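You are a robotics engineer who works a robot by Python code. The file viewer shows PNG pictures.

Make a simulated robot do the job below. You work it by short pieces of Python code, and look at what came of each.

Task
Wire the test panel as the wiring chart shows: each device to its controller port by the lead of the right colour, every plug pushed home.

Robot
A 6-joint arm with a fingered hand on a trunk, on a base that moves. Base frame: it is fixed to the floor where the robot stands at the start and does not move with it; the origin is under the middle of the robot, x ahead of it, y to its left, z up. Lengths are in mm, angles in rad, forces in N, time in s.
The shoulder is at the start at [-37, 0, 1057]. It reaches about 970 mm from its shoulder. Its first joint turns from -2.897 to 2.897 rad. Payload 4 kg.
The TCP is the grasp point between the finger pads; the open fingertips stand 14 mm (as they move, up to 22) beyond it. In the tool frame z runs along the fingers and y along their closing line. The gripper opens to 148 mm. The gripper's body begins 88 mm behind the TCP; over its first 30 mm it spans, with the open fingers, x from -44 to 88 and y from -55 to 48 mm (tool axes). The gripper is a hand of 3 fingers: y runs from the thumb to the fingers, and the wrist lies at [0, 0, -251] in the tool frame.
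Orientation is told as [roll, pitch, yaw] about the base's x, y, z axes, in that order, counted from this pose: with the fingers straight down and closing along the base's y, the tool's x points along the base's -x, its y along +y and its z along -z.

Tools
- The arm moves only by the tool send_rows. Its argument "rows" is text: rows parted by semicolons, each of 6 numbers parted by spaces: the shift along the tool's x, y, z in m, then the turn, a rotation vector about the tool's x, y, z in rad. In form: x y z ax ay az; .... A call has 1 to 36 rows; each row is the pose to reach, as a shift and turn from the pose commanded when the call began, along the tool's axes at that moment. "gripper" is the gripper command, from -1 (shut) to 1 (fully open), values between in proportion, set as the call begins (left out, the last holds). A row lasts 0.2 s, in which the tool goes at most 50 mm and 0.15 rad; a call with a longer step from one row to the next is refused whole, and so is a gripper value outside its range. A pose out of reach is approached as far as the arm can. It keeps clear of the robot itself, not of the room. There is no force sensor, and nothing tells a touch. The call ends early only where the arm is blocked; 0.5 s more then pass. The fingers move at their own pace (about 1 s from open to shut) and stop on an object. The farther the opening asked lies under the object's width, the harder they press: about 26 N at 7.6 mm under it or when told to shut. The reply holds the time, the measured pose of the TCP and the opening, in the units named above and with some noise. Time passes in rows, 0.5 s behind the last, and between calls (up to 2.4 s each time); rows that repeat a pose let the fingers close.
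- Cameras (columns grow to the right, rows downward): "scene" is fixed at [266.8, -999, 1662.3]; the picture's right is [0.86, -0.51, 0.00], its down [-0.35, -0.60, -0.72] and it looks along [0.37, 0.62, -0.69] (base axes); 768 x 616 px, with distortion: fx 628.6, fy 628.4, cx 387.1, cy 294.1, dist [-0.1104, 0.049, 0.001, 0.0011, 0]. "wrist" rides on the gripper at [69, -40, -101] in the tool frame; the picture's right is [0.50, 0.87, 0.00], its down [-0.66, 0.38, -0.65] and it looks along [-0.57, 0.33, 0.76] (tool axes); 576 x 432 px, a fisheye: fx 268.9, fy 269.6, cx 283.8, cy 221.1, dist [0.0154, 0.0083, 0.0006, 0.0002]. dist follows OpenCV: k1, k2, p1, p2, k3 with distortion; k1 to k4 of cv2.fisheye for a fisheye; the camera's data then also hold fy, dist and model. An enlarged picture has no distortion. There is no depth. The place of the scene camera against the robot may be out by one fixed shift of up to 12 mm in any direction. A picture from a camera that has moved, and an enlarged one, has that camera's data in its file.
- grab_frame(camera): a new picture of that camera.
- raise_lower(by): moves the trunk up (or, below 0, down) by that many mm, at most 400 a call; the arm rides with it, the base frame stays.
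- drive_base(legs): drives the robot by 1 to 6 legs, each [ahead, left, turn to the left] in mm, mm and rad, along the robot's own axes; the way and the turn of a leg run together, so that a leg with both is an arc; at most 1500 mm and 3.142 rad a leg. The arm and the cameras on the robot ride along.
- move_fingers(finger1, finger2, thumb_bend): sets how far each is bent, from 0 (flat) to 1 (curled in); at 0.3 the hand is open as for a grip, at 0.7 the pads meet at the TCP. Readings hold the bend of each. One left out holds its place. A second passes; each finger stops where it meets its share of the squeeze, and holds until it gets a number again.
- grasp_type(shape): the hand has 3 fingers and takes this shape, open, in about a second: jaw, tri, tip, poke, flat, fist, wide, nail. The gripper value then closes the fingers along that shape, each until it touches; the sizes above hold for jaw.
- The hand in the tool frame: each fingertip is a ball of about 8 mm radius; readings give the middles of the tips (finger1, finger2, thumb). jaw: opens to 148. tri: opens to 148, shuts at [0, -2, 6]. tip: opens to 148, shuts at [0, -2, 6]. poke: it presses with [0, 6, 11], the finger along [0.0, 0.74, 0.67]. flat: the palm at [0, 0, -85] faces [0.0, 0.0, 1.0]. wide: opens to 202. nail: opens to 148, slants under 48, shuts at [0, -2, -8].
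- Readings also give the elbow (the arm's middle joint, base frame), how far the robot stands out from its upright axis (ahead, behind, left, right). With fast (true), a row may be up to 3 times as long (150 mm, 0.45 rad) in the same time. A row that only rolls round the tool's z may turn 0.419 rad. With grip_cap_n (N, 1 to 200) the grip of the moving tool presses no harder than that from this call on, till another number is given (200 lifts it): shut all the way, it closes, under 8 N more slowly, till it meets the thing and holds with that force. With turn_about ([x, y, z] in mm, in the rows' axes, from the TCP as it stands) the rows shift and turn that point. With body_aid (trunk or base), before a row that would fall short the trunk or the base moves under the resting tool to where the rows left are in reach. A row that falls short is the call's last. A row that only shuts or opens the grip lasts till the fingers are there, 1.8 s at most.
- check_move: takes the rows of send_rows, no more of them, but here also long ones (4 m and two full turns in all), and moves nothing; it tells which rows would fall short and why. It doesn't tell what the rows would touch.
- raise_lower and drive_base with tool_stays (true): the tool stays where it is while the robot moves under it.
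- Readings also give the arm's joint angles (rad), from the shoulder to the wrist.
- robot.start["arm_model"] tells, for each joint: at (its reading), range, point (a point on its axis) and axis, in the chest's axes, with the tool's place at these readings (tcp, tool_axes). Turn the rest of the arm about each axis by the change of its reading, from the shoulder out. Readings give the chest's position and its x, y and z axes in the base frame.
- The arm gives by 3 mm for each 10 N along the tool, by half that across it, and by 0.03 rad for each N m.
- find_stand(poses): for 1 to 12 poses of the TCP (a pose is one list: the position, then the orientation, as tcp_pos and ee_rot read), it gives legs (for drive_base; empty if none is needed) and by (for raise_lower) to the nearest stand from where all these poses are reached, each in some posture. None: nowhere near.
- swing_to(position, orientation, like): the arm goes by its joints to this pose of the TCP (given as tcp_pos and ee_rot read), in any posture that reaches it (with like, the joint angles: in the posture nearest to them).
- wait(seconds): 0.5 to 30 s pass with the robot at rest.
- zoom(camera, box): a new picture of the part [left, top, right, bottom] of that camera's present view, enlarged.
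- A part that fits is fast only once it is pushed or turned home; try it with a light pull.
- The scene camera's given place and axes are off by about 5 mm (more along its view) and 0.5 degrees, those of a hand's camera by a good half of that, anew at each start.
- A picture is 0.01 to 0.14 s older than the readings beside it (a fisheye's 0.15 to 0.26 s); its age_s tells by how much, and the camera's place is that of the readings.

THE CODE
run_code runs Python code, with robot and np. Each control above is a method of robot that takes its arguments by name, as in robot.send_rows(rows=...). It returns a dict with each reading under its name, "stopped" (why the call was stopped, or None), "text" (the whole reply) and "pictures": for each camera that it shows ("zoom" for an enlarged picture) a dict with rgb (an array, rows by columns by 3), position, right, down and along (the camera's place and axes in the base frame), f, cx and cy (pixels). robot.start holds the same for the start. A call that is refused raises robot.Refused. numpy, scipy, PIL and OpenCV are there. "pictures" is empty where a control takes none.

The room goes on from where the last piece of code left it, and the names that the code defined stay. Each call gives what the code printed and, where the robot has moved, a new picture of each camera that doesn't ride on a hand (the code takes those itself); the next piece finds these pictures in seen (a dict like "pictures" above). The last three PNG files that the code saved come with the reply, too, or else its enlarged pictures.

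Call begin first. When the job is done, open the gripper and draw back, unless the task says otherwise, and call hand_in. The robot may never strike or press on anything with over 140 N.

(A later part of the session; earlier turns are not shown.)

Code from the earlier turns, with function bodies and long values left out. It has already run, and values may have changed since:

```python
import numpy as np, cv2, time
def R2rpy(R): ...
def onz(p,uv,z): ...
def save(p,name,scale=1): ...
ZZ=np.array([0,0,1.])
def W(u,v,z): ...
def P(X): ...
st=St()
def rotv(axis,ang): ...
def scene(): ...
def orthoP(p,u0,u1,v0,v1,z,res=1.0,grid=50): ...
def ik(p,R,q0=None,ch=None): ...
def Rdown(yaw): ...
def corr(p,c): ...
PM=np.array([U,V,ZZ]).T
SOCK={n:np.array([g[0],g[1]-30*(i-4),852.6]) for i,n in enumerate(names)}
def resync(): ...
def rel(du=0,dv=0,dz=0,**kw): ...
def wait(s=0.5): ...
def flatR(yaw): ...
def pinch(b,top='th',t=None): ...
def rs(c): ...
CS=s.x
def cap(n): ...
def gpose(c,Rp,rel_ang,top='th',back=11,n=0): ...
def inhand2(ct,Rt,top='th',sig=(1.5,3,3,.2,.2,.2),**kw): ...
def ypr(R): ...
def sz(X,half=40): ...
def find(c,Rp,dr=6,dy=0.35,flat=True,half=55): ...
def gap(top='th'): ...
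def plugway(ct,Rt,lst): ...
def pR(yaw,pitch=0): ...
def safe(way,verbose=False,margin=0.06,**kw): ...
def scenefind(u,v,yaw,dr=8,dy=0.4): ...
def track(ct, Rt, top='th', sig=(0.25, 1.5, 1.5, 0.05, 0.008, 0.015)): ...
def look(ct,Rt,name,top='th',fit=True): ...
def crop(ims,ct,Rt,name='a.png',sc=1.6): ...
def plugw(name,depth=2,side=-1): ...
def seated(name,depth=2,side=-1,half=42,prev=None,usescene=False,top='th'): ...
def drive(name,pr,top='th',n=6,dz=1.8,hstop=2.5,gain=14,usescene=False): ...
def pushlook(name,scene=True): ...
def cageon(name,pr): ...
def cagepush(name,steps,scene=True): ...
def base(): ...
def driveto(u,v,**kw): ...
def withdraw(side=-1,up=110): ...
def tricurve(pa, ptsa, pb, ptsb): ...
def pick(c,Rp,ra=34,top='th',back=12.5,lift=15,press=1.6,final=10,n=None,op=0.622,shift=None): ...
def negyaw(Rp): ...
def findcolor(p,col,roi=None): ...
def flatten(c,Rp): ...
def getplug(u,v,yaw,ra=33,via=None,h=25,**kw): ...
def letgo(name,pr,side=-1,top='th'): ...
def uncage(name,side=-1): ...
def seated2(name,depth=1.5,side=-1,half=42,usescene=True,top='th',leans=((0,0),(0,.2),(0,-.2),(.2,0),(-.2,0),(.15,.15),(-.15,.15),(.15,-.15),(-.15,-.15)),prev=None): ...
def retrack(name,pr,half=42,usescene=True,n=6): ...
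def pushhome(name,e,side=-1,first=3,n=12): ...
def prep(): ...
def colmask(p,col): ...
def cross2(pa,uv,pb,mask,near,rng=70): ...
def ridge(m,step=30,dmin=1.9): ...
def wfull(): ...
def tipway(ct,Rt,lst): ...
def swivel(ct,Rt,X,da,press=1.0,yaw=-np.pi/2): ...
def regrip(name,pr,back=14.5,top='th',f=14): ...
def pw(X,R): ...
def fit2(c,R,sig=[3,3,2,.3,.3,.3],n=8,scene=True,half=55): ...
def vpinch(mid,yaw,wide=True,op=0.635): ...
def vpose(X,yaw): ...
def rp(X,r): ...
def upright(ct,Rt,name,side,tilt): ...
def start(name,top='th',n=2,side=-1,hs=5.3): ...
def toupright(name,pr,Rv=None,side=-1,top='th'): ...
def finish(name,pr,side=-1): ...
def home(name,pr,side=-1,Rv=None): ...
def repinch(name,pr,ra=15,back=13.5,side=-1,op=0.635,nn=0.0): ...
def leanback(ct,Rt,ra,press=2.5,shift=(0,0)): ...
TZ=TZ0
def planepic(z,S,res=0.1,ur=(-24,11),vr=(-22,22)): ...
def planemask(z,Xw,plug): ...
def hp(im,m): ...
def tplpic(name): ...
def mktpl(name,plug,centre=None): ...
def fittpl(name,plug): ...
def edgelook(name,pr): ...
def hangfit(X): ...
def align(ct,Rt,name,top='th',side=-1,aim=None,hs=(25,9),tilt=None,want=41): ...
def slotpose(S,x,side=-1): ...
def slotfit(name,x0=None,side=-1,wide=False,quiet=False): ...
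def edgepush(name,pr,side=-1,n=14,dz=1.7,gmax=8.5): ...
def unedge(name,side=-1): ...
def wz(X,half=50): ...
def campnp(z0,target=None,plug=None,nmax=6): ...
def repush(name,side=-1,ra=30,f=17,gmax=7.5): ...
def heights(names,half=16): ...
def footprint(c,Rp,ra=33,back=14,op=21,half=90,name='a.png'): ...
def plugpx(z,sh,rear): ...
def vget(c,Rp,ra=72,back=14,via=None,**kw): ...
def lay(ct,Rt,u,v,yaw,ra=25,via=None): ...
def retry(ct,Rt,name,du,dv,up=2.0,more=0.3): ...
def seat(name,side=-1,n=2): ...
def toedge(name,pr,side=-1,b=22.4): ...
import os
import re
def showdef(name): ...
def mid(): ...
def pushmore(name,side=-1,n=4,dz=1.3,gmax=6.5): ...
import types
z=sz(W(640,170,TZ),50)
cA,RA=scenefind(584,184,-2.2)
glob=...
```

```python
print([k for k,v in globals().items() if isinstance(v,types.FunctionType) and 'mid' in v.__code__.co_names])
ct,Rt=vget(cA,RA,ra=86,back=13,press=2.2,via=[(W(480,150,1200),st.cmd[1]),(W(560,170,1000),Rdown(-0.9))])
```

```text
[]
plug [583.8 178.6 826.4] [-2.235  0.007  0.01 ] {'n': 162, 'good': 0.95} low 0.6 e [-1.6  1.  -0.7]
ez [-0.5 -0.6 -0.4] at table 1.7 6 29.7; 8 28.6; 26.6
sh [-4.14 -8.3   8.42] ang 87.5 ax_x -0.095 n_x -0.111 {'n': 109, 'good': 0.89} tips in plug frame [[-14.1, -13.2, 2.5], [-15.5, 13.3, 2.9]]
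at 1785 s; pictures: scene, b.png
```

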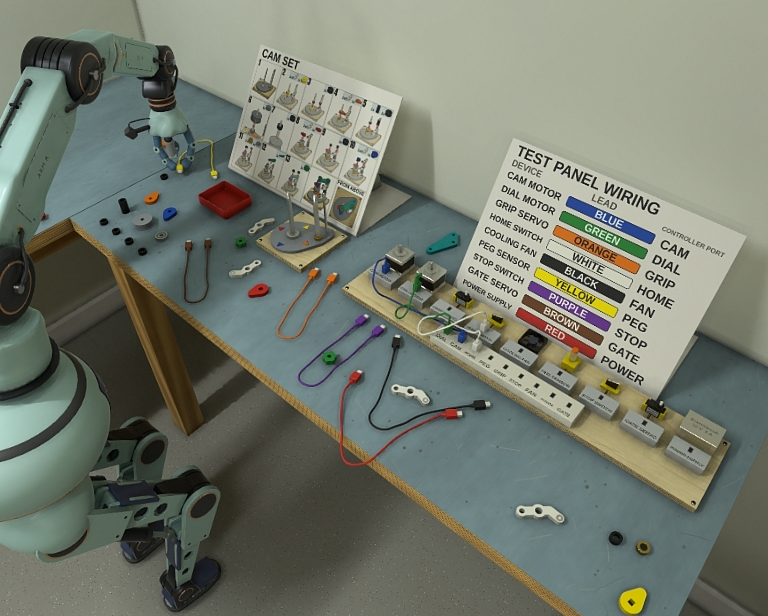

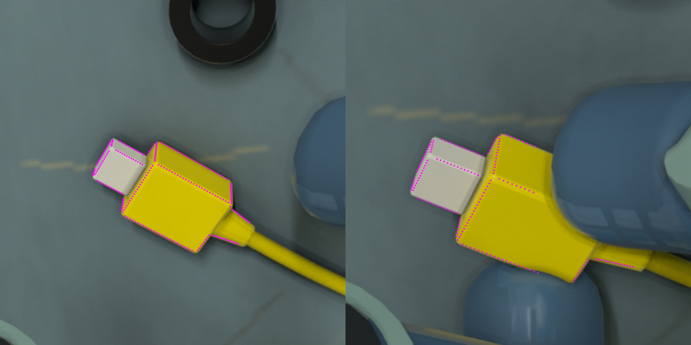

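```python
ct,Rt=lay(ct,Rt,656,200,-0.45,ra=31,via=[(W(595,180,TZ+45),flatR(-2.0)),(W(640,190,TZ+45),flatR(-1.1))]); save(st.im,'a.png',0.7)
save(sz(W(620,190,TZ+20),50)['rgb'],'b.png')
```

```text
16.446276174259022
sh [-3.82 -4.87 10.62] ang 46.0 ax_x 0.333 n_x -0.079 {'n': 72, 'good': 0.44} tips in plug frame [[-11.2, -6.5, 6.7], [-15.2, 5.5, -3.8]]
at 1801 s; pictures: scene, a.png, b.png
```

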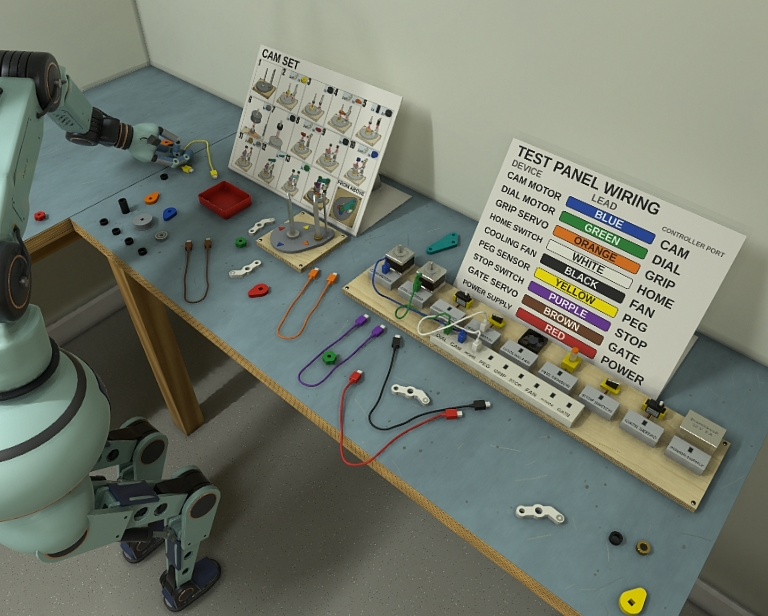

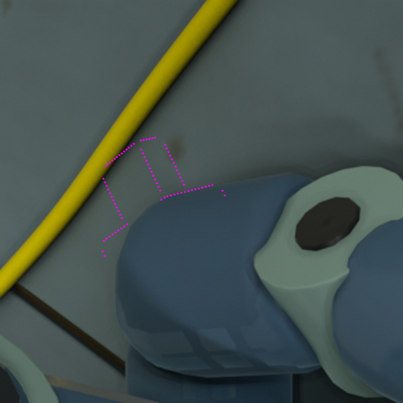

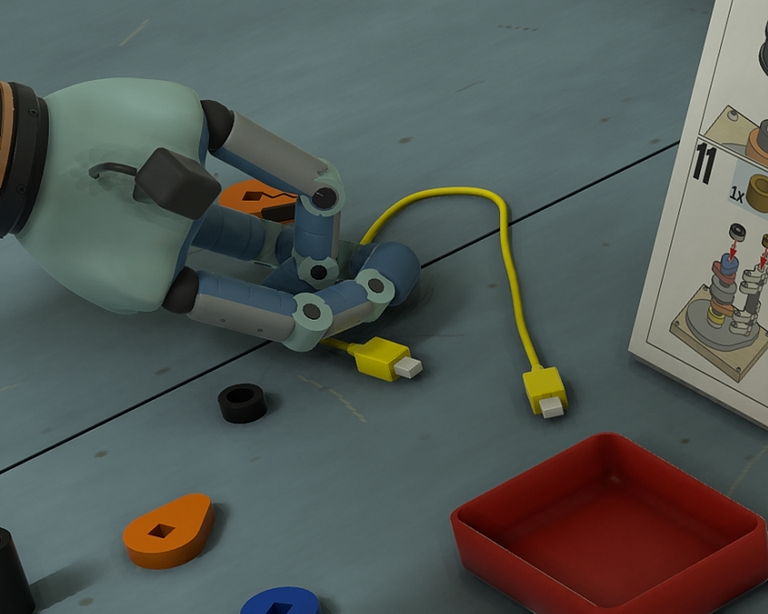

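```python
cap(20); pinch(0.6); rel(0,0,90,step=20); wait(0.5)
z=sz(W(620,190,TZ),45); save(orthoP(z,500,780,60,340,TZ+4,0.4,20),'b.png')
cA,RA=scenefind(608,172,-1.45,dr=12); save(st.im,'a.png',0.6)
for ra in (33,45):
    p,R=gpose(cA,flatR(negyaw(RA)),ra,'th',14,3)
    r=robot.find_stand(poses=[list(map(float,np.r_[p,R2rpy(R)]))]); print(r['text'][:300])
```

```text
scene plug [609.8 172.5 825.5] [-1.334  0.004  0.   ] {'n': 147, 'good': 1.0}
legs: [[225.0, 0.0, 0.0]]
by: -100.0
legs: [[225.0, 0.0, 0.0]]
by: -100.0
at 1805 s; pictures: scene, b.png, a.png
```

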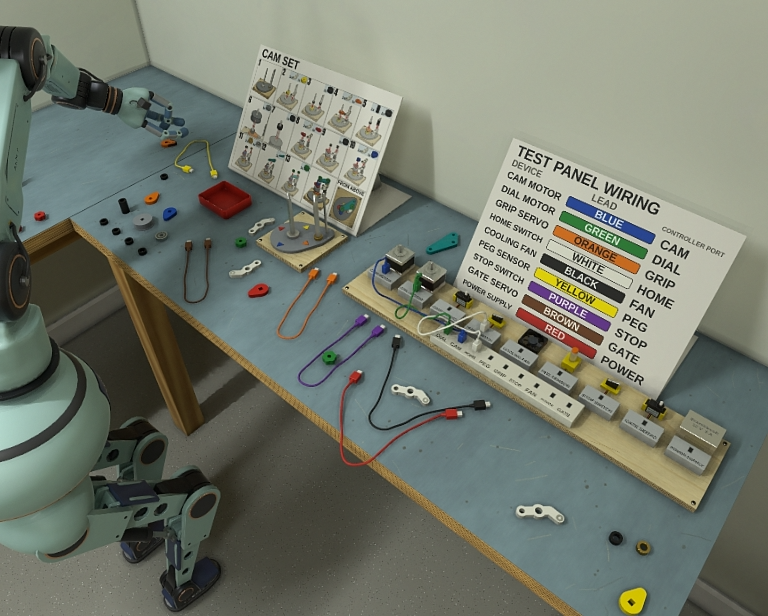

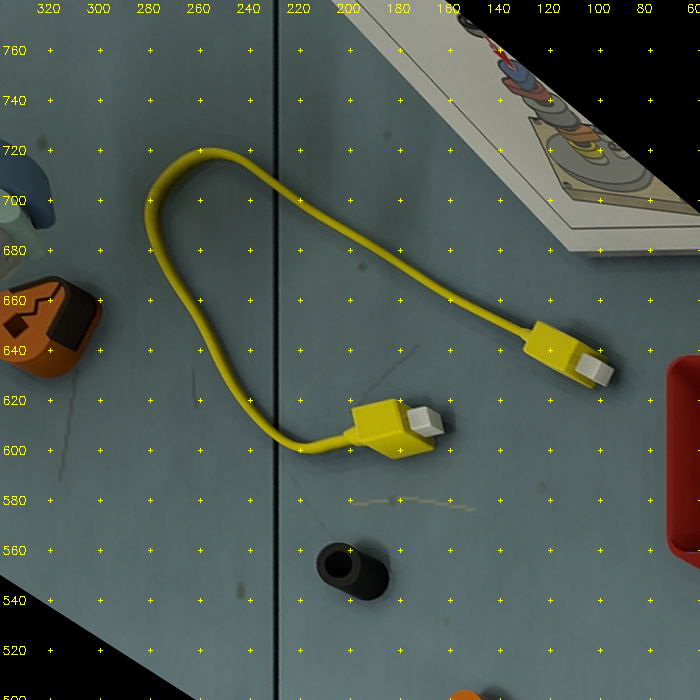

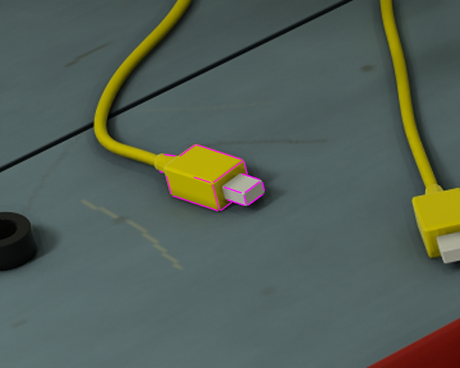

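```python
driveto(92,-146)
ct,Rt=vget(cA,RA,ra=74,back=12,press=2.0,lift=3)
```

```text
base [  88.24 -147.14    0.01] tcp [647. 222. 936.] [581.0, 307.0, 517.0, 260.0]
plug [610.7 169.7 828. ] [-1.331  0.009  0.087] {'n': 165, 'good': 0.93} low 1.6 e [ 0.2 -1.2 -0.6]
ez [-0.3  0.1  0.4] at table 2.5 6 27.9; 26.3
sh [ 3.53 -7.   10.37] ang 78.7 ax_x 0.083 n_x 0.192 {'n': 111, 'good': 0.95} tips in plug frame [[-12.5, -12.6, 4.7], [-13.6, 13.4, 1.0]]
at 1823 s; pictures: scene, b.png
```

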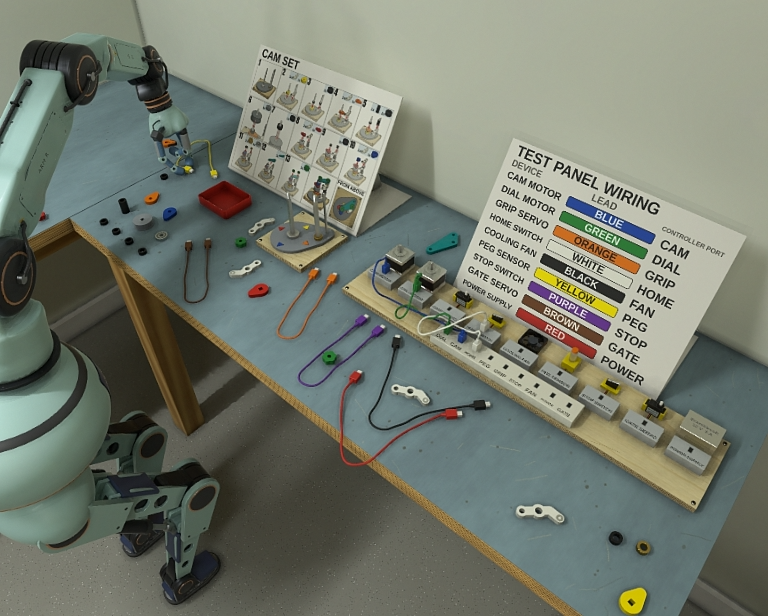

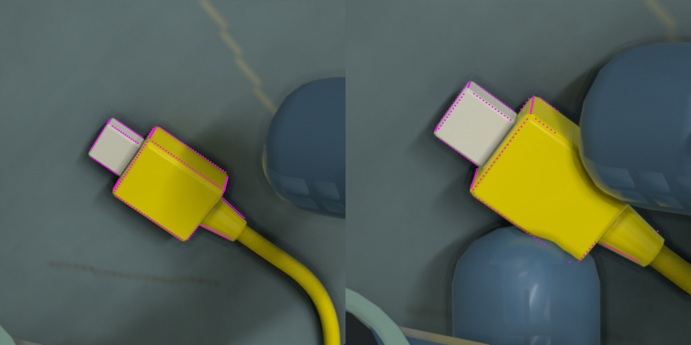

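```python
p,R=st.cmd; c0=p+R@ct; print(P(c0).round(1))
Rh=rotv(ZZ,0.62)@R; c1=W(636,164,P(c0)[2]); safe([(c1-Rh@ct,Rh)],step=6,astep=0.05); wait(0.5); print(gap())
ct,Rt=inhand2(ct,Rt); i0=st.im
ct,Rt=leanback(ct,Rt,32); save(np.hstack([i0,st.im]),'a.png',0.7)
save(sz(W(620,190,TZ+20),50)['rgb'],'b.png')
```

```text
[608.9 165.7 829.9]
26.26480534860291
sh [ 3.57 -7.11 10.28] ang 79.0 ax_x 0.084 n_x 0.152 {'n': 108, 'good': 0.96} tips in plug frame [[-12.6, -12.8, 4.1], [-13.7, 13.4, 1.5]]
26.76322103185639
sh [ 7.73  1.16 19.01] ang 35.0 ax_x 0.27 n_x 0.046 {'n': 115, 'good': 0.97} tips in plug frame [[-11.5, -13.4, 2.7], [-13.9, 13.3, 2.6]]
at 1837 s; pictures: scene, a.png, b.png
```

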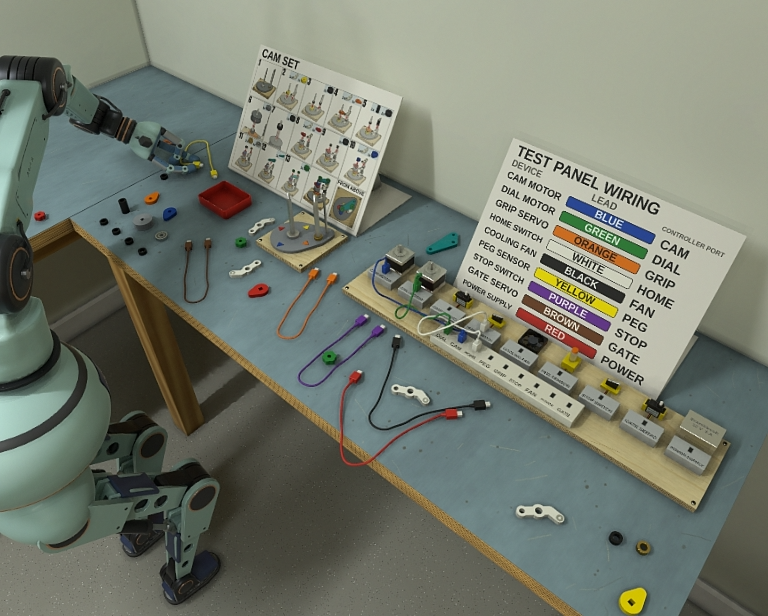

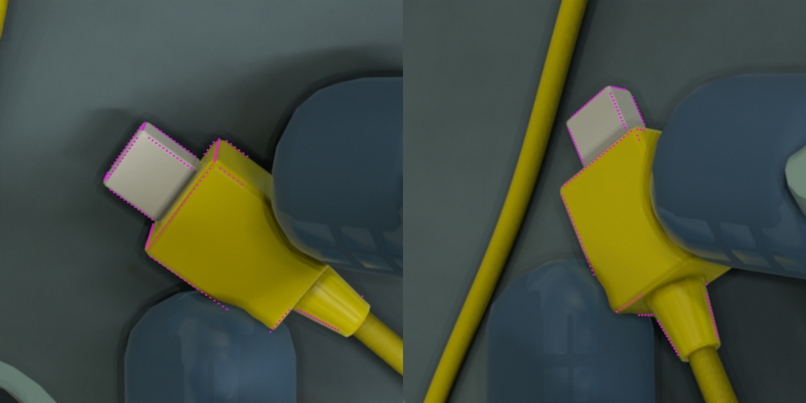

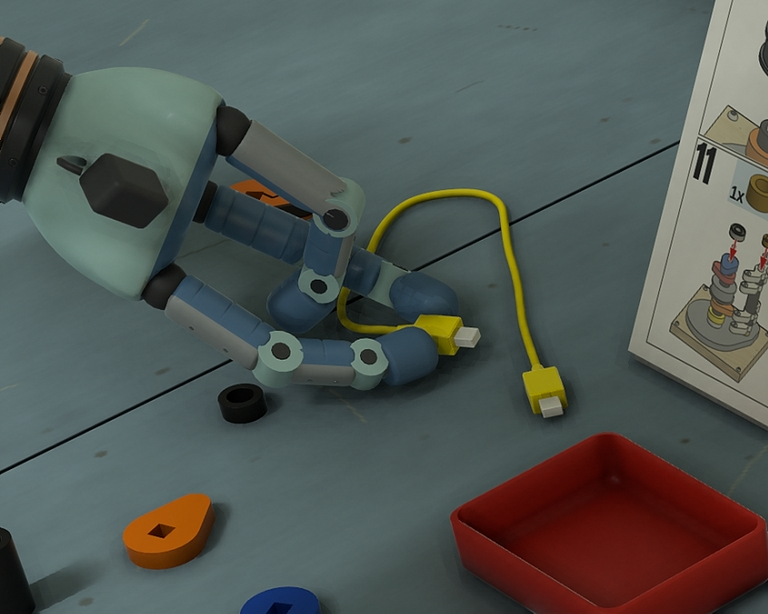

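```python
save(sz(W(615,205,TZ+25),22)['rgb'],'a.png'); save(wfull()['rgb'],'b.png',1.6); print(st.r['fingertips'], ypr(st.cmd[1]@Rt))
```

```text
[[17.6, 7.9, 5.8], [-8.7, 4.2, 9.1], [-0.1, 26.8, -42.9]] [-1.07  -0.051  0.062]
at 1837 s; pictures: a.png, b.png
```

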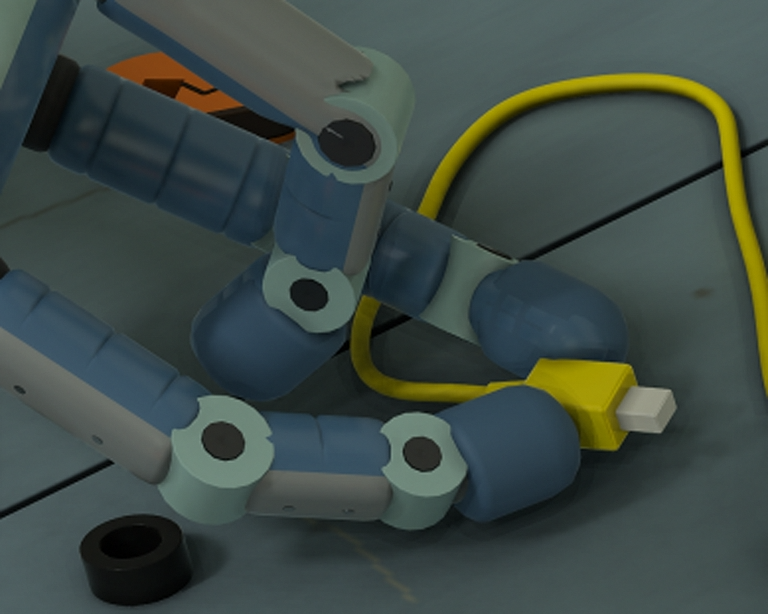

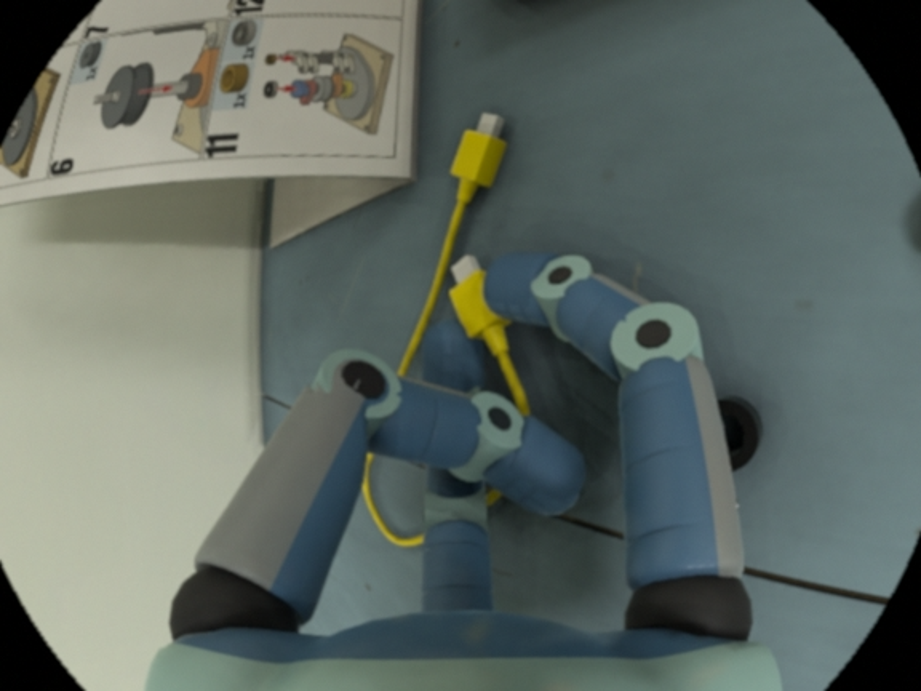

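```python
p,R=st.cmd; c0=p+R@ct
Rh=rotv(ZZ,0.42)@R; c1=W(644,160,P(c0)[2]-5); safe([(c1-Rh@ct,Rh)],step=5,astep=0.05); rel(0,0,-6,step=3); wait(0.5); print(gap(), ypr(st.cmd[1]@Rt))
cap(10); pinch(0.64); pinch(0.6); rel(0,0,28,step=8); wait(0.5)
cA,RA=find(W(644,160,TZ+5),flatR(-0.75),dr=9,dy=0.5); save(st.im,'a.png',0.7)
```

```text
26.537897429902014 [-0.65  -0.051  0.062]
plug [641.2 155.7 826.1] [-0.816  0.017  0.041] {'n': 51, 'good': 1.0} low 0.2 e [-0.1 -1.6  0.6]
at 1845 s; pictures: scene, a.png
```

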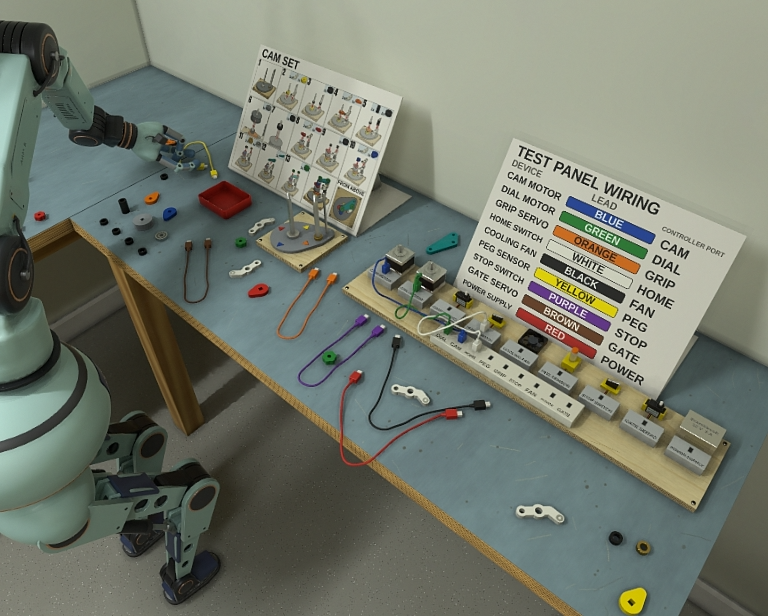

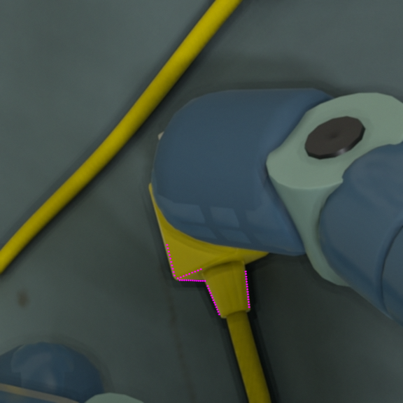

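```python
ct,Rt=getplug(641.2,155.7,-0.82,ra=33,back=14); print(st.r['fingertips'])
```

```text
plug [641.7 156.6 826.9] [-0.799 -0.044  0.043] {'n': 107, 'good': 1.0} low -1.2 e [-0.2 -1.2  1. ]
ez [0.3 0.6 0.4] at table 1.7 6 28.2; 26.3
sh [ 0.81 -0.49 19.18] ang 35.9 ax_x 0.09 n_x 0.06 {'n': 110, 'good': 0.95} tips in plug frame [[-14.3, -14.0, 2.9], [-15.5, 12.3, 3.1]]
[[13.6, 7.0, 5.4], [-12.6, 4.8, 5.3], [0.6, 27.6, -40.5]]
at 1858 s; pictures: scene, b.png
```

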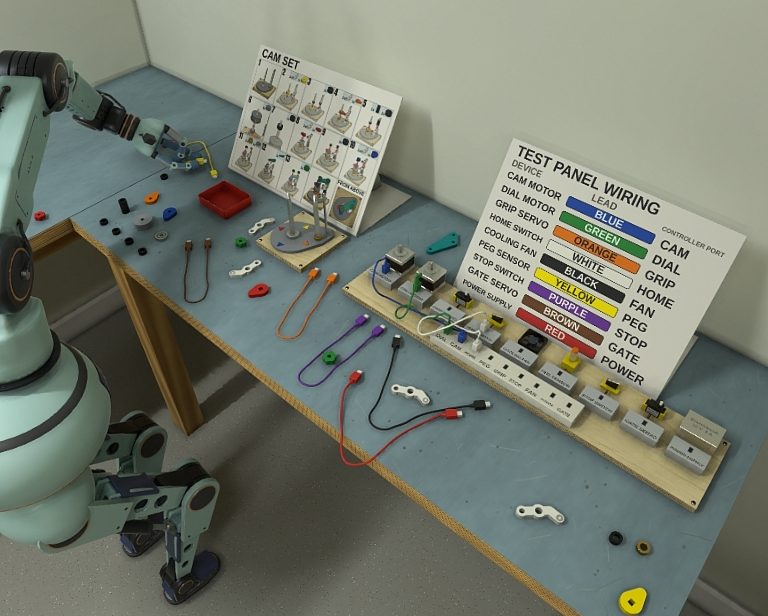

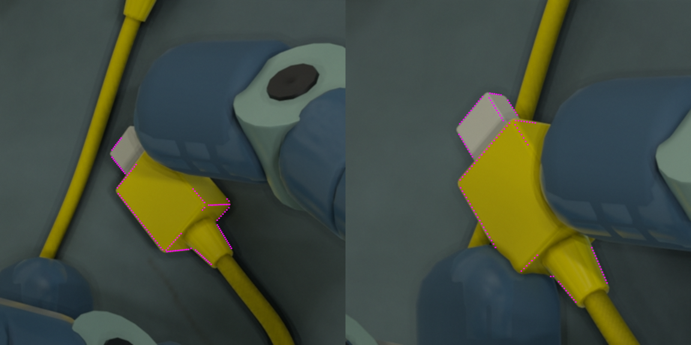

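```python
safe(plugway(ct,Rt,[(W(645,160,950),pR(-0.7,0.0)),(W(660,160,1080),pR(-0.45,0.05))]),step=15); wait(0.5); ct,Rt=inhand2(ct,Rt); print(gap())
safe(plugway(ct,Rt,[(W(662,160,1200),pR(-0.4,0.05))]),step=10); wait(1); ct,Rt=inhand2(ct,Rt); print(gap()); save(st.im,'a.png',0.6)
```

```text
sh [ 1.11 -1.29 18.48] ang 38.7 ax_x 0.095 n_x 0.051 {'n': 112, 'good': 0.88} tips in plug frame [[-14.1, -13.8, 2.4], [-15.3, 12.5, 2.9]]
26.292394337526584
sh [ 0.81 -1.79 18.7 ] ang 40.5 ax_x 0.089 n_x 0.061 {'n': 116, 'good': 0.99} tips in plug frame [[-14.6, -14.0, 2.8], [-15.6, 12.3, 3.0]]
26.292394337526584
at 1870 s; pictures: scene, a.png
```

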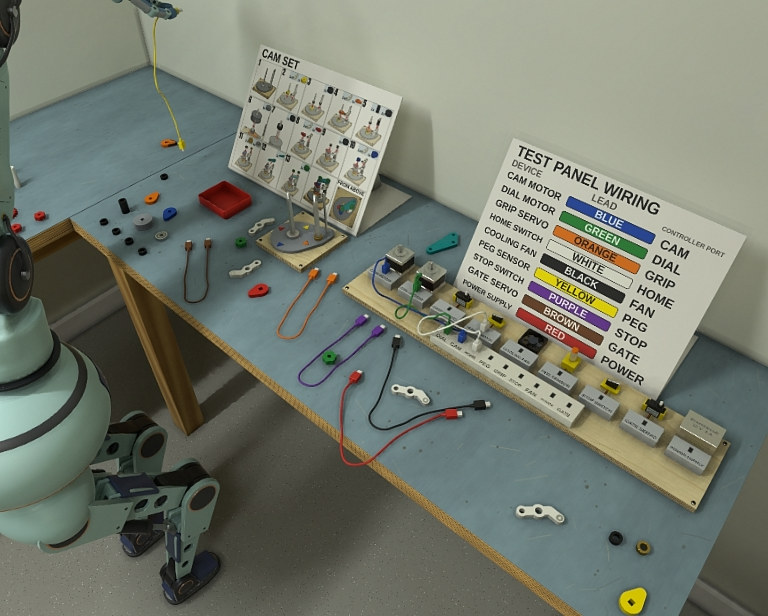

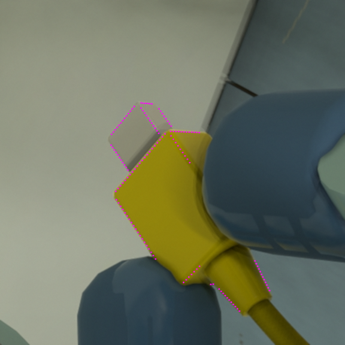

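```python
safe(plugway(ct,Rt,[(W(640,150,1240),pR(-0.45,0.0)),(W(550,40,1245),pR(-0.8,0.0))]),step=12,astep=0.05); wait(1); print(gap())
driveto(60,-420); print(gap()); ct,Rt=inhand2(ct,Rt)
driveto(46,-688); print(gap()); ct,Rt=inhand2(ct,Rt); save(st.im,'a.png',0.6)
```

```text
26.819768828235638
base [  59.55 -417.73   -0.  ] tcp [ 509. -224. 1256.] [470.0, 307.0, 389.0, 260.0]
26.819768828235638
sh [ 1.25 -2.59 17.84] ang 43.8 ax_x 0.105 n_x 0.071 {'n': 125, 'good': 0.91} tips in plug frame [[-14.2, -13.8, 2.7], [-15.6, 13.0, 2.8]]
base [  48.04 -689.86    0.  ] tcp [ 496. -494. 1256.] [470.0, 307.0, 389.0, 260.0]
26.819768828235638
sh [ 1.13 -2.68 17.97] ang 44.6 ax_x 0.108 n_x 0.061 {'n': 127, 'good': 0.9} tips in plug frame [[-14.3, -13.9, 2.8], [-15.7, 12.8, 3.2]]
at 1883 s; pictures: scene, a.png
```

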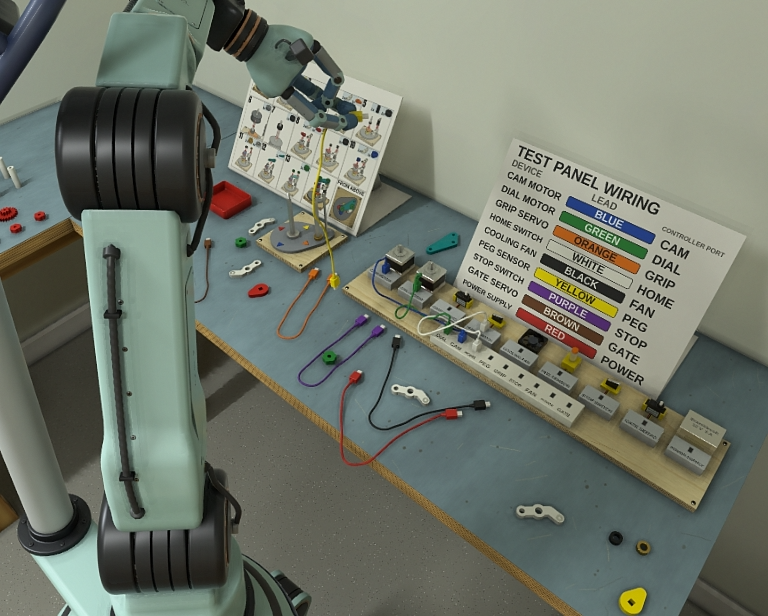

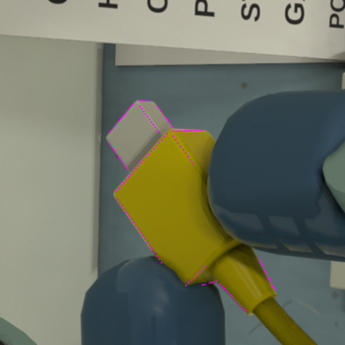

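```python
safe(plugway(ct,Rt,[(W(490,-700,1235),pR(-1.15,0.0)),(W(460,-960,1200),pR(-1.5,0.0))]),step=14,astep=0.05); wait(3); print(gap())
s=corr(scene(),CS); w=wfull(); save(w['rgb'],'b.png',1.5); save(sz(W(455,-900,900),110)['rgb'],'a.png')
```

```text
26.819768828235638
at 1894 s; pictures: scene, b.png, a.png
```

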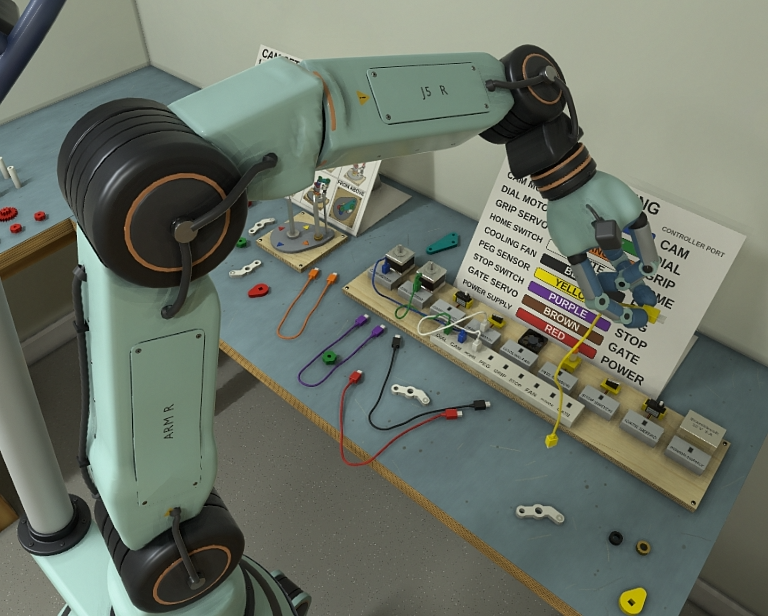

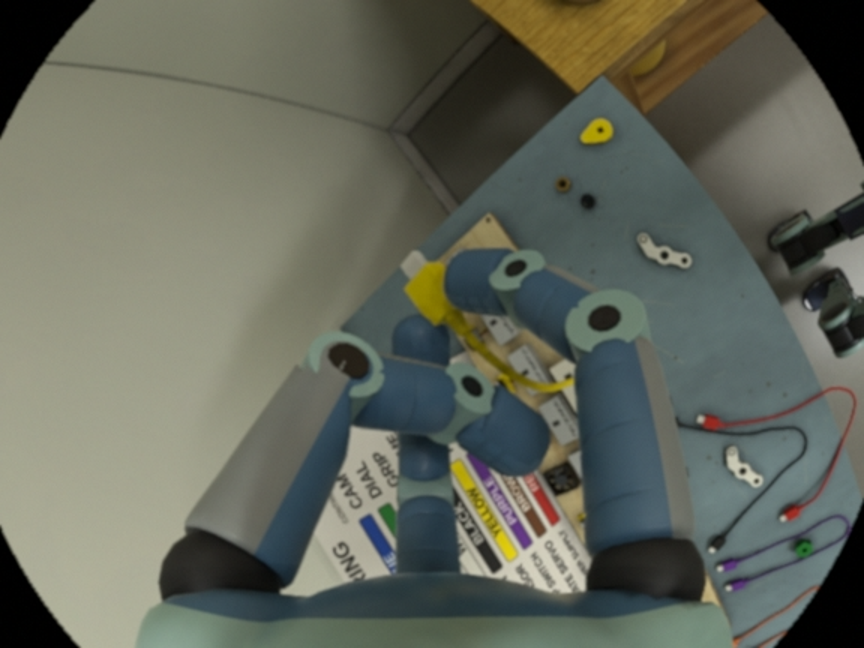

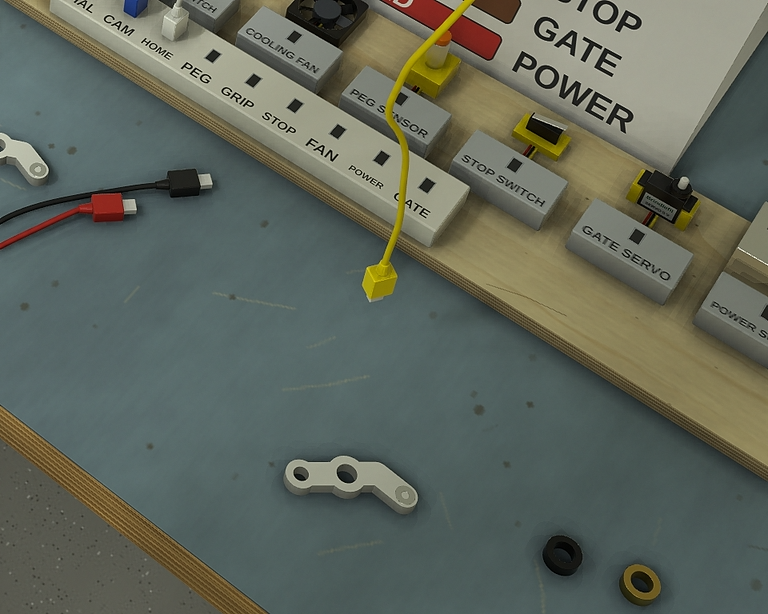

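```python
Xh=onz(s,(550,447),866); print(P(Xh).round(0))
ch,Rh=hangfit(Xh); save(st.im,'a.png',0.7); print(P(Rh[:,1]).round(2),P(Rh[:,2]).round(2))
```

```text
[ 478. -894.  866.]
hang [ 480. -893.  871.] axis [ 0.02 -0.02 -1.  ] normal yaw 0.97 1.0
[-0.82  0.57 -0.03] [ 0.57  0.82 -0.01]
at 1894 s; pictures: a.png
```

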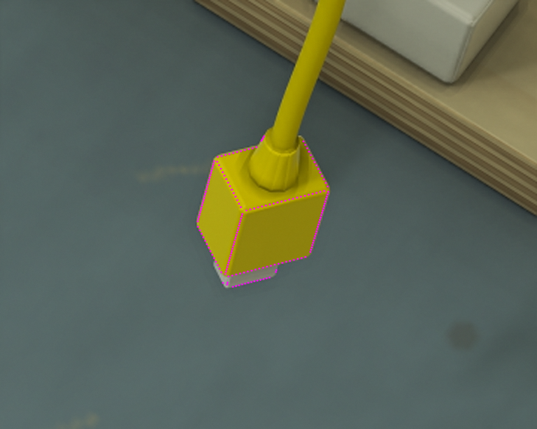

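```python
Rq=pR(-1.22,0.0)
safe(plugway(ct,Rt,[(W(446,-980,1190),Rq)]),step=8,astep=0.04); wait(2)
safe(plugway(ct,Rt,[(W(446,-980,1156),Rq),(W(455,-950,1148),Rq),(W(468,-905,1115),Rq),(W(480,-868,1070),Rq)]),step=7); wait(0.5); print(gap())
save(sz(W(460,-880,860),70)['rgb'],'a.png')
```

```text
26.819768828235638
at 1906 s; pictures: scene, a.png
```

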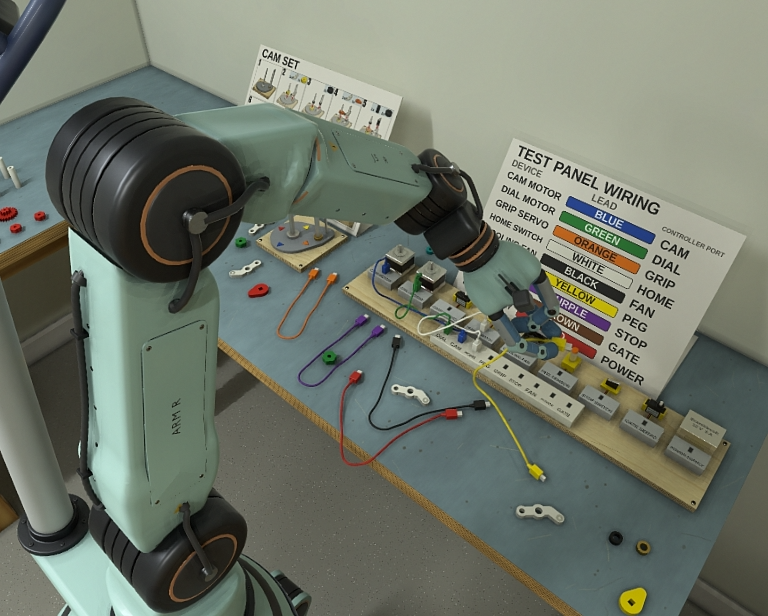

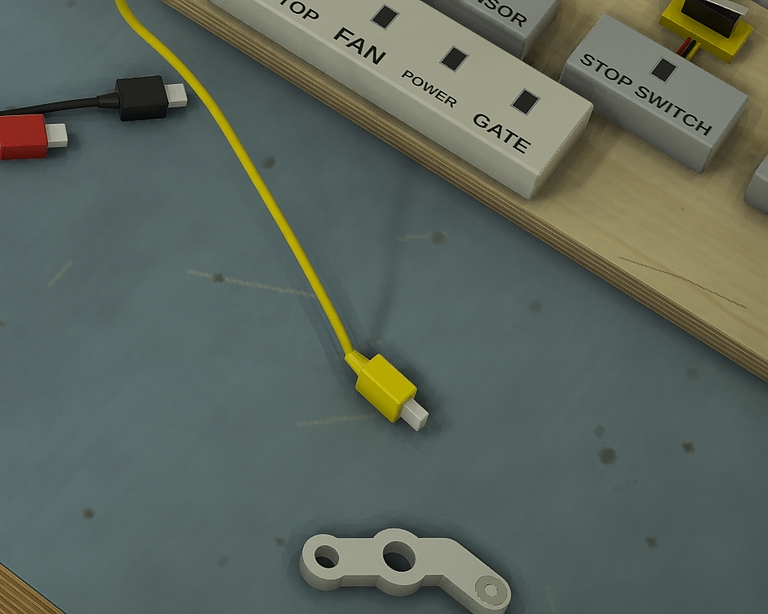

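```python
name='PEG'; S=W(*SOCK[name])
safe(plugway(ct,Rt,[(W(500,-810,1030),pR(-1.1,0.5)),(W(535,-760,985),pR(-1.1,1.1)),(W(560,-732,945),pR(-1.25,1.45))]),step=12,astep=0.07); wait(0.5); print(gap())
ct,Rt=inhand2(ct,Rt); i0=st.im
save(sz(W(530,-780,880),100)['rgb'],'a.png'); save(wfull()['rgb'],'b.png',1.5)
```

```text
26.819768828235638
sh [ 2.19 -4.35 16.19] ang 49.6 ax_x 0.121 n_x 0.066 {'n': 130, 'good': 0.82} tips in plug frame [[-14.1, -13.1, 1.7], [-15.7, 13.6, 1.9]]
at 1911 s; pictures: scene, a.png, b.png
```

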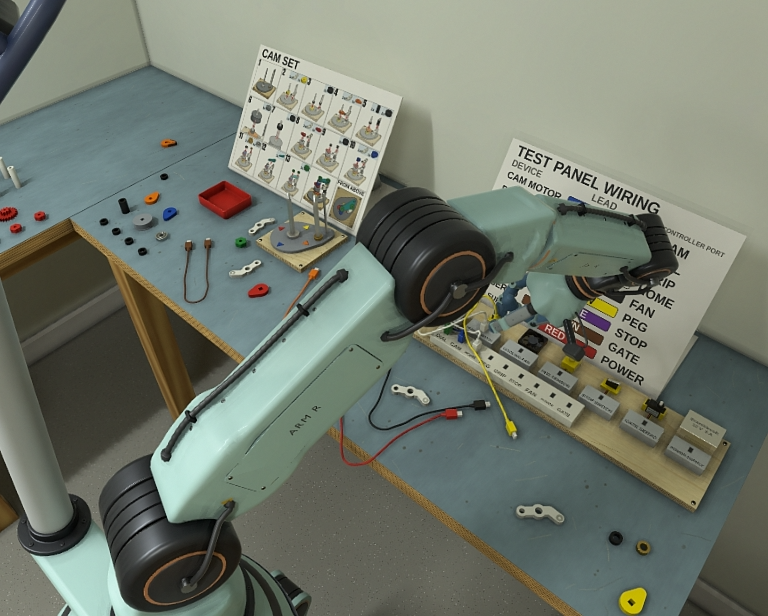

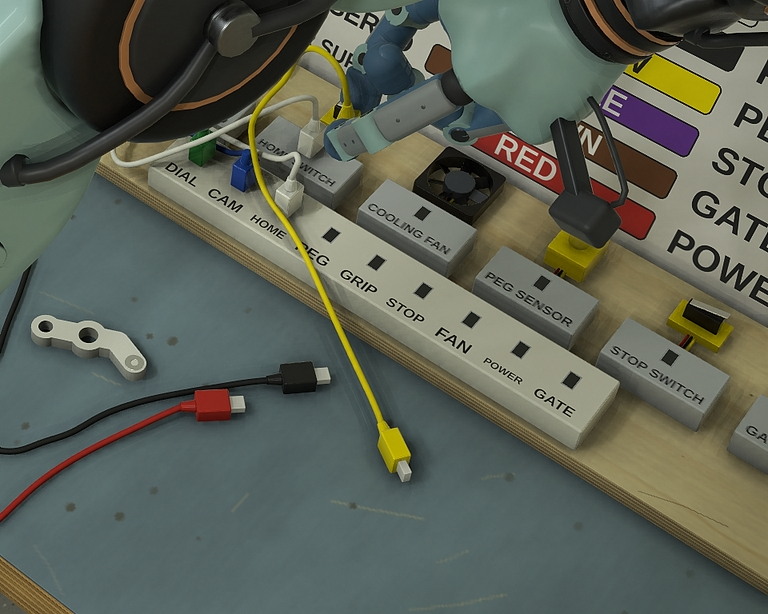

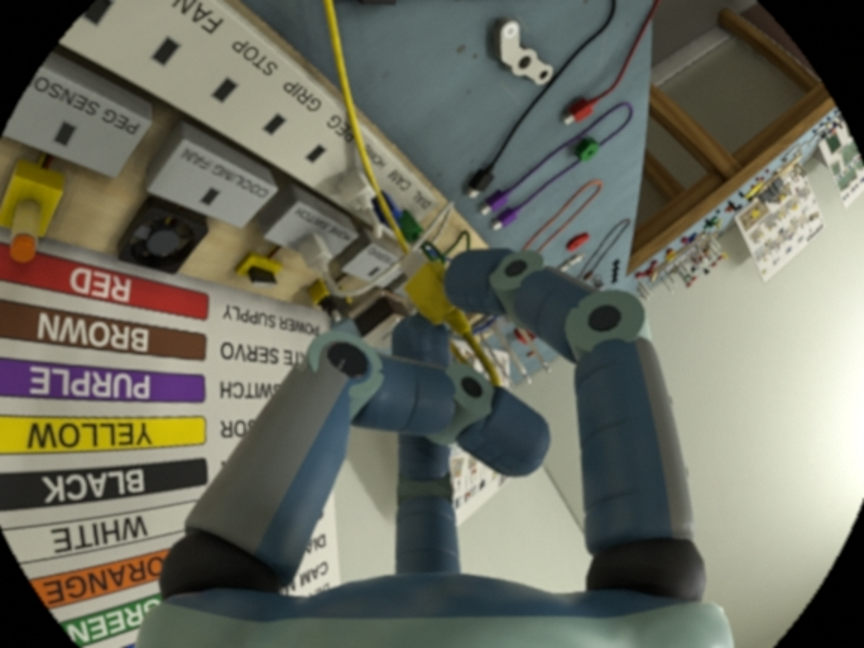

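```python
ct,Rt=align(ct,Rt,name,aim=(-0.45,-0.15)); save(sz(S+ZZ*15,35)['rgb'],'b.png')
```

```text
sh [ 1.89 -3.39 16.81] ang 46.1 ax_x 0.114 n_x 0.1 {'n': 118, 'good': 0.96} tips in plug frame [[-14.0, -13.2, 2.4], [-15.1, 12.4, 2.0]]
avgfit [ 1.73 -3.33 17.15] sd [0.07 0.03 0.15] {'n': 117, 'good': 0.95} tips in plug frame [[-14.1, -13.4, 2.5], [-15.3, 12.2, 2.5]]
avgfit [ 1.91 -3.89 16.66] sd [0.02 0.01 0.03] {'n': 121, 'good': 0.96} tips in plug frame [[-14.2, -13.3, 2.3], [-15.3, 12.4, 2.1]]
tip [-0.99  0.34 10.39] diff [-0.88  1.36  1.37] lean [ 0.006 -0.115] tw -0.011 moved [0.21 0.11 0.05] 0.94 pnp 3 0.01 (True, 0.95)
tip [-0.03  0.81  3.11] diff [-0.77  1.34  0.72] lean [-0.002 -0.09 ] tw 0.015 moved [0.32 0.15 0.21] 0.84 pnp 3 0.01 (True, 0.96)
tip [-0.62  0.12  3.16] diff [-1.03  1.42  1.34] lean [-0.    -0.089] tw 0.014 moved [0.08 0.03 0.09] 0.85 pnp 3 0.01 (True, 0.91)
tip [-0.95  0.19  1.17] diff [-1.49  1.71  0.97] lean [-0.    -0.089] tw 0.017 moved [0.07 0.02 0.07] 0.83 pnp 3 0.01 (True, 0.96)
tip [-0.22 -0.22  0.13] diff [-1.11  1.54  1.29] lean [ 0.001 -0.091] tw 0.017 moved [0.22 0.2  0.17] 0.83 pnp 3 0.04 (True, 0.93)
tip [ 0.05 -0.26 -0.91] diff [-0.84  1.49  1.55] lean [-0.   -0.09] tw 0.015 moved [0.47 0.47 0.48] 0.84 pnp 3 0.01 (True, 0.97)
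tilt 0.12
at 1920 s; pictures: scene, a.png, b.png
```

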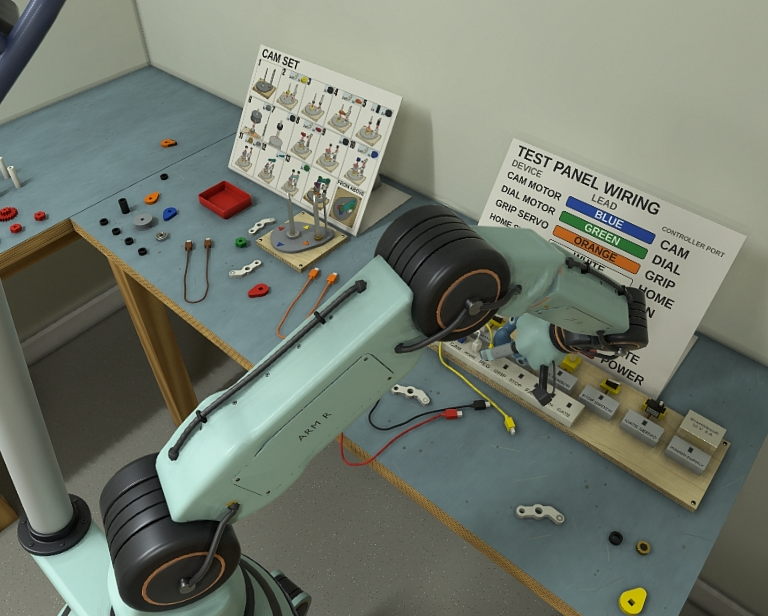

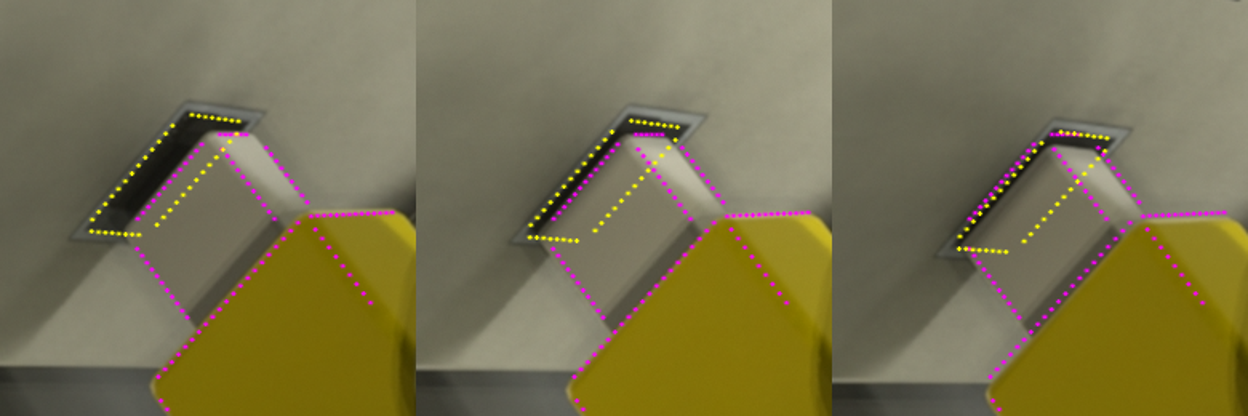

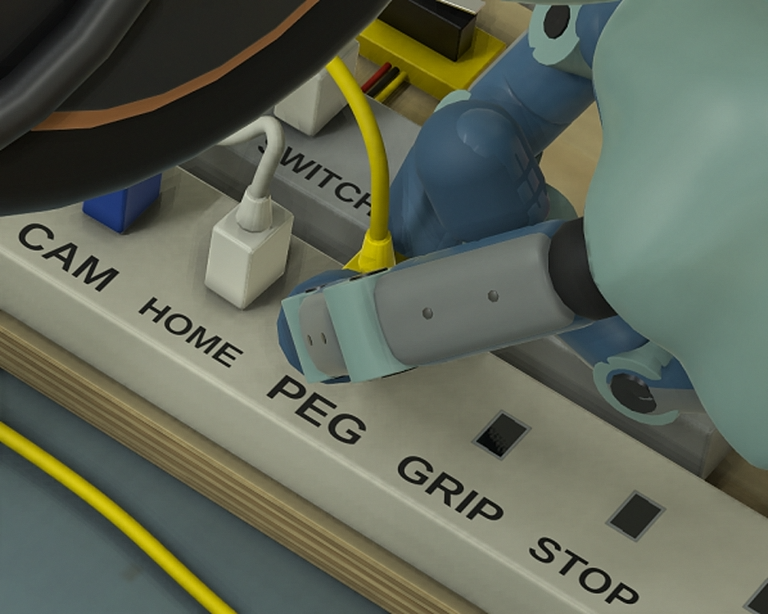

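```python
rel(-0.3,-0.3,-1.0); wait(0.5); look(ct,Rt,name,fit=False); i0=st.im
pr=slotfit(name,[0,-0.09,0.8,0,0,0]); save(np.hstack([i0,st.im]),'a.png')
```

```text
tip [ 0.03 -0.66 -1.58] diff [-0.56  1.39  1.89] lean [ 0.    -0.089] tw 0.014 moved [0.82 0.79 0.77] 0.84 pnp 3 0.01 (True, 0.98)
PEG h 6.2 lean [-0.04 -0.18] tw -0.06 off [ 0.3 -0.1] sc 0.79 pin [-15.5  -1.6   4.5] gap 25.5 give [-0.6  1.3  1.9] pnp 3
at 1922 s; pictures: scene, a.png
```

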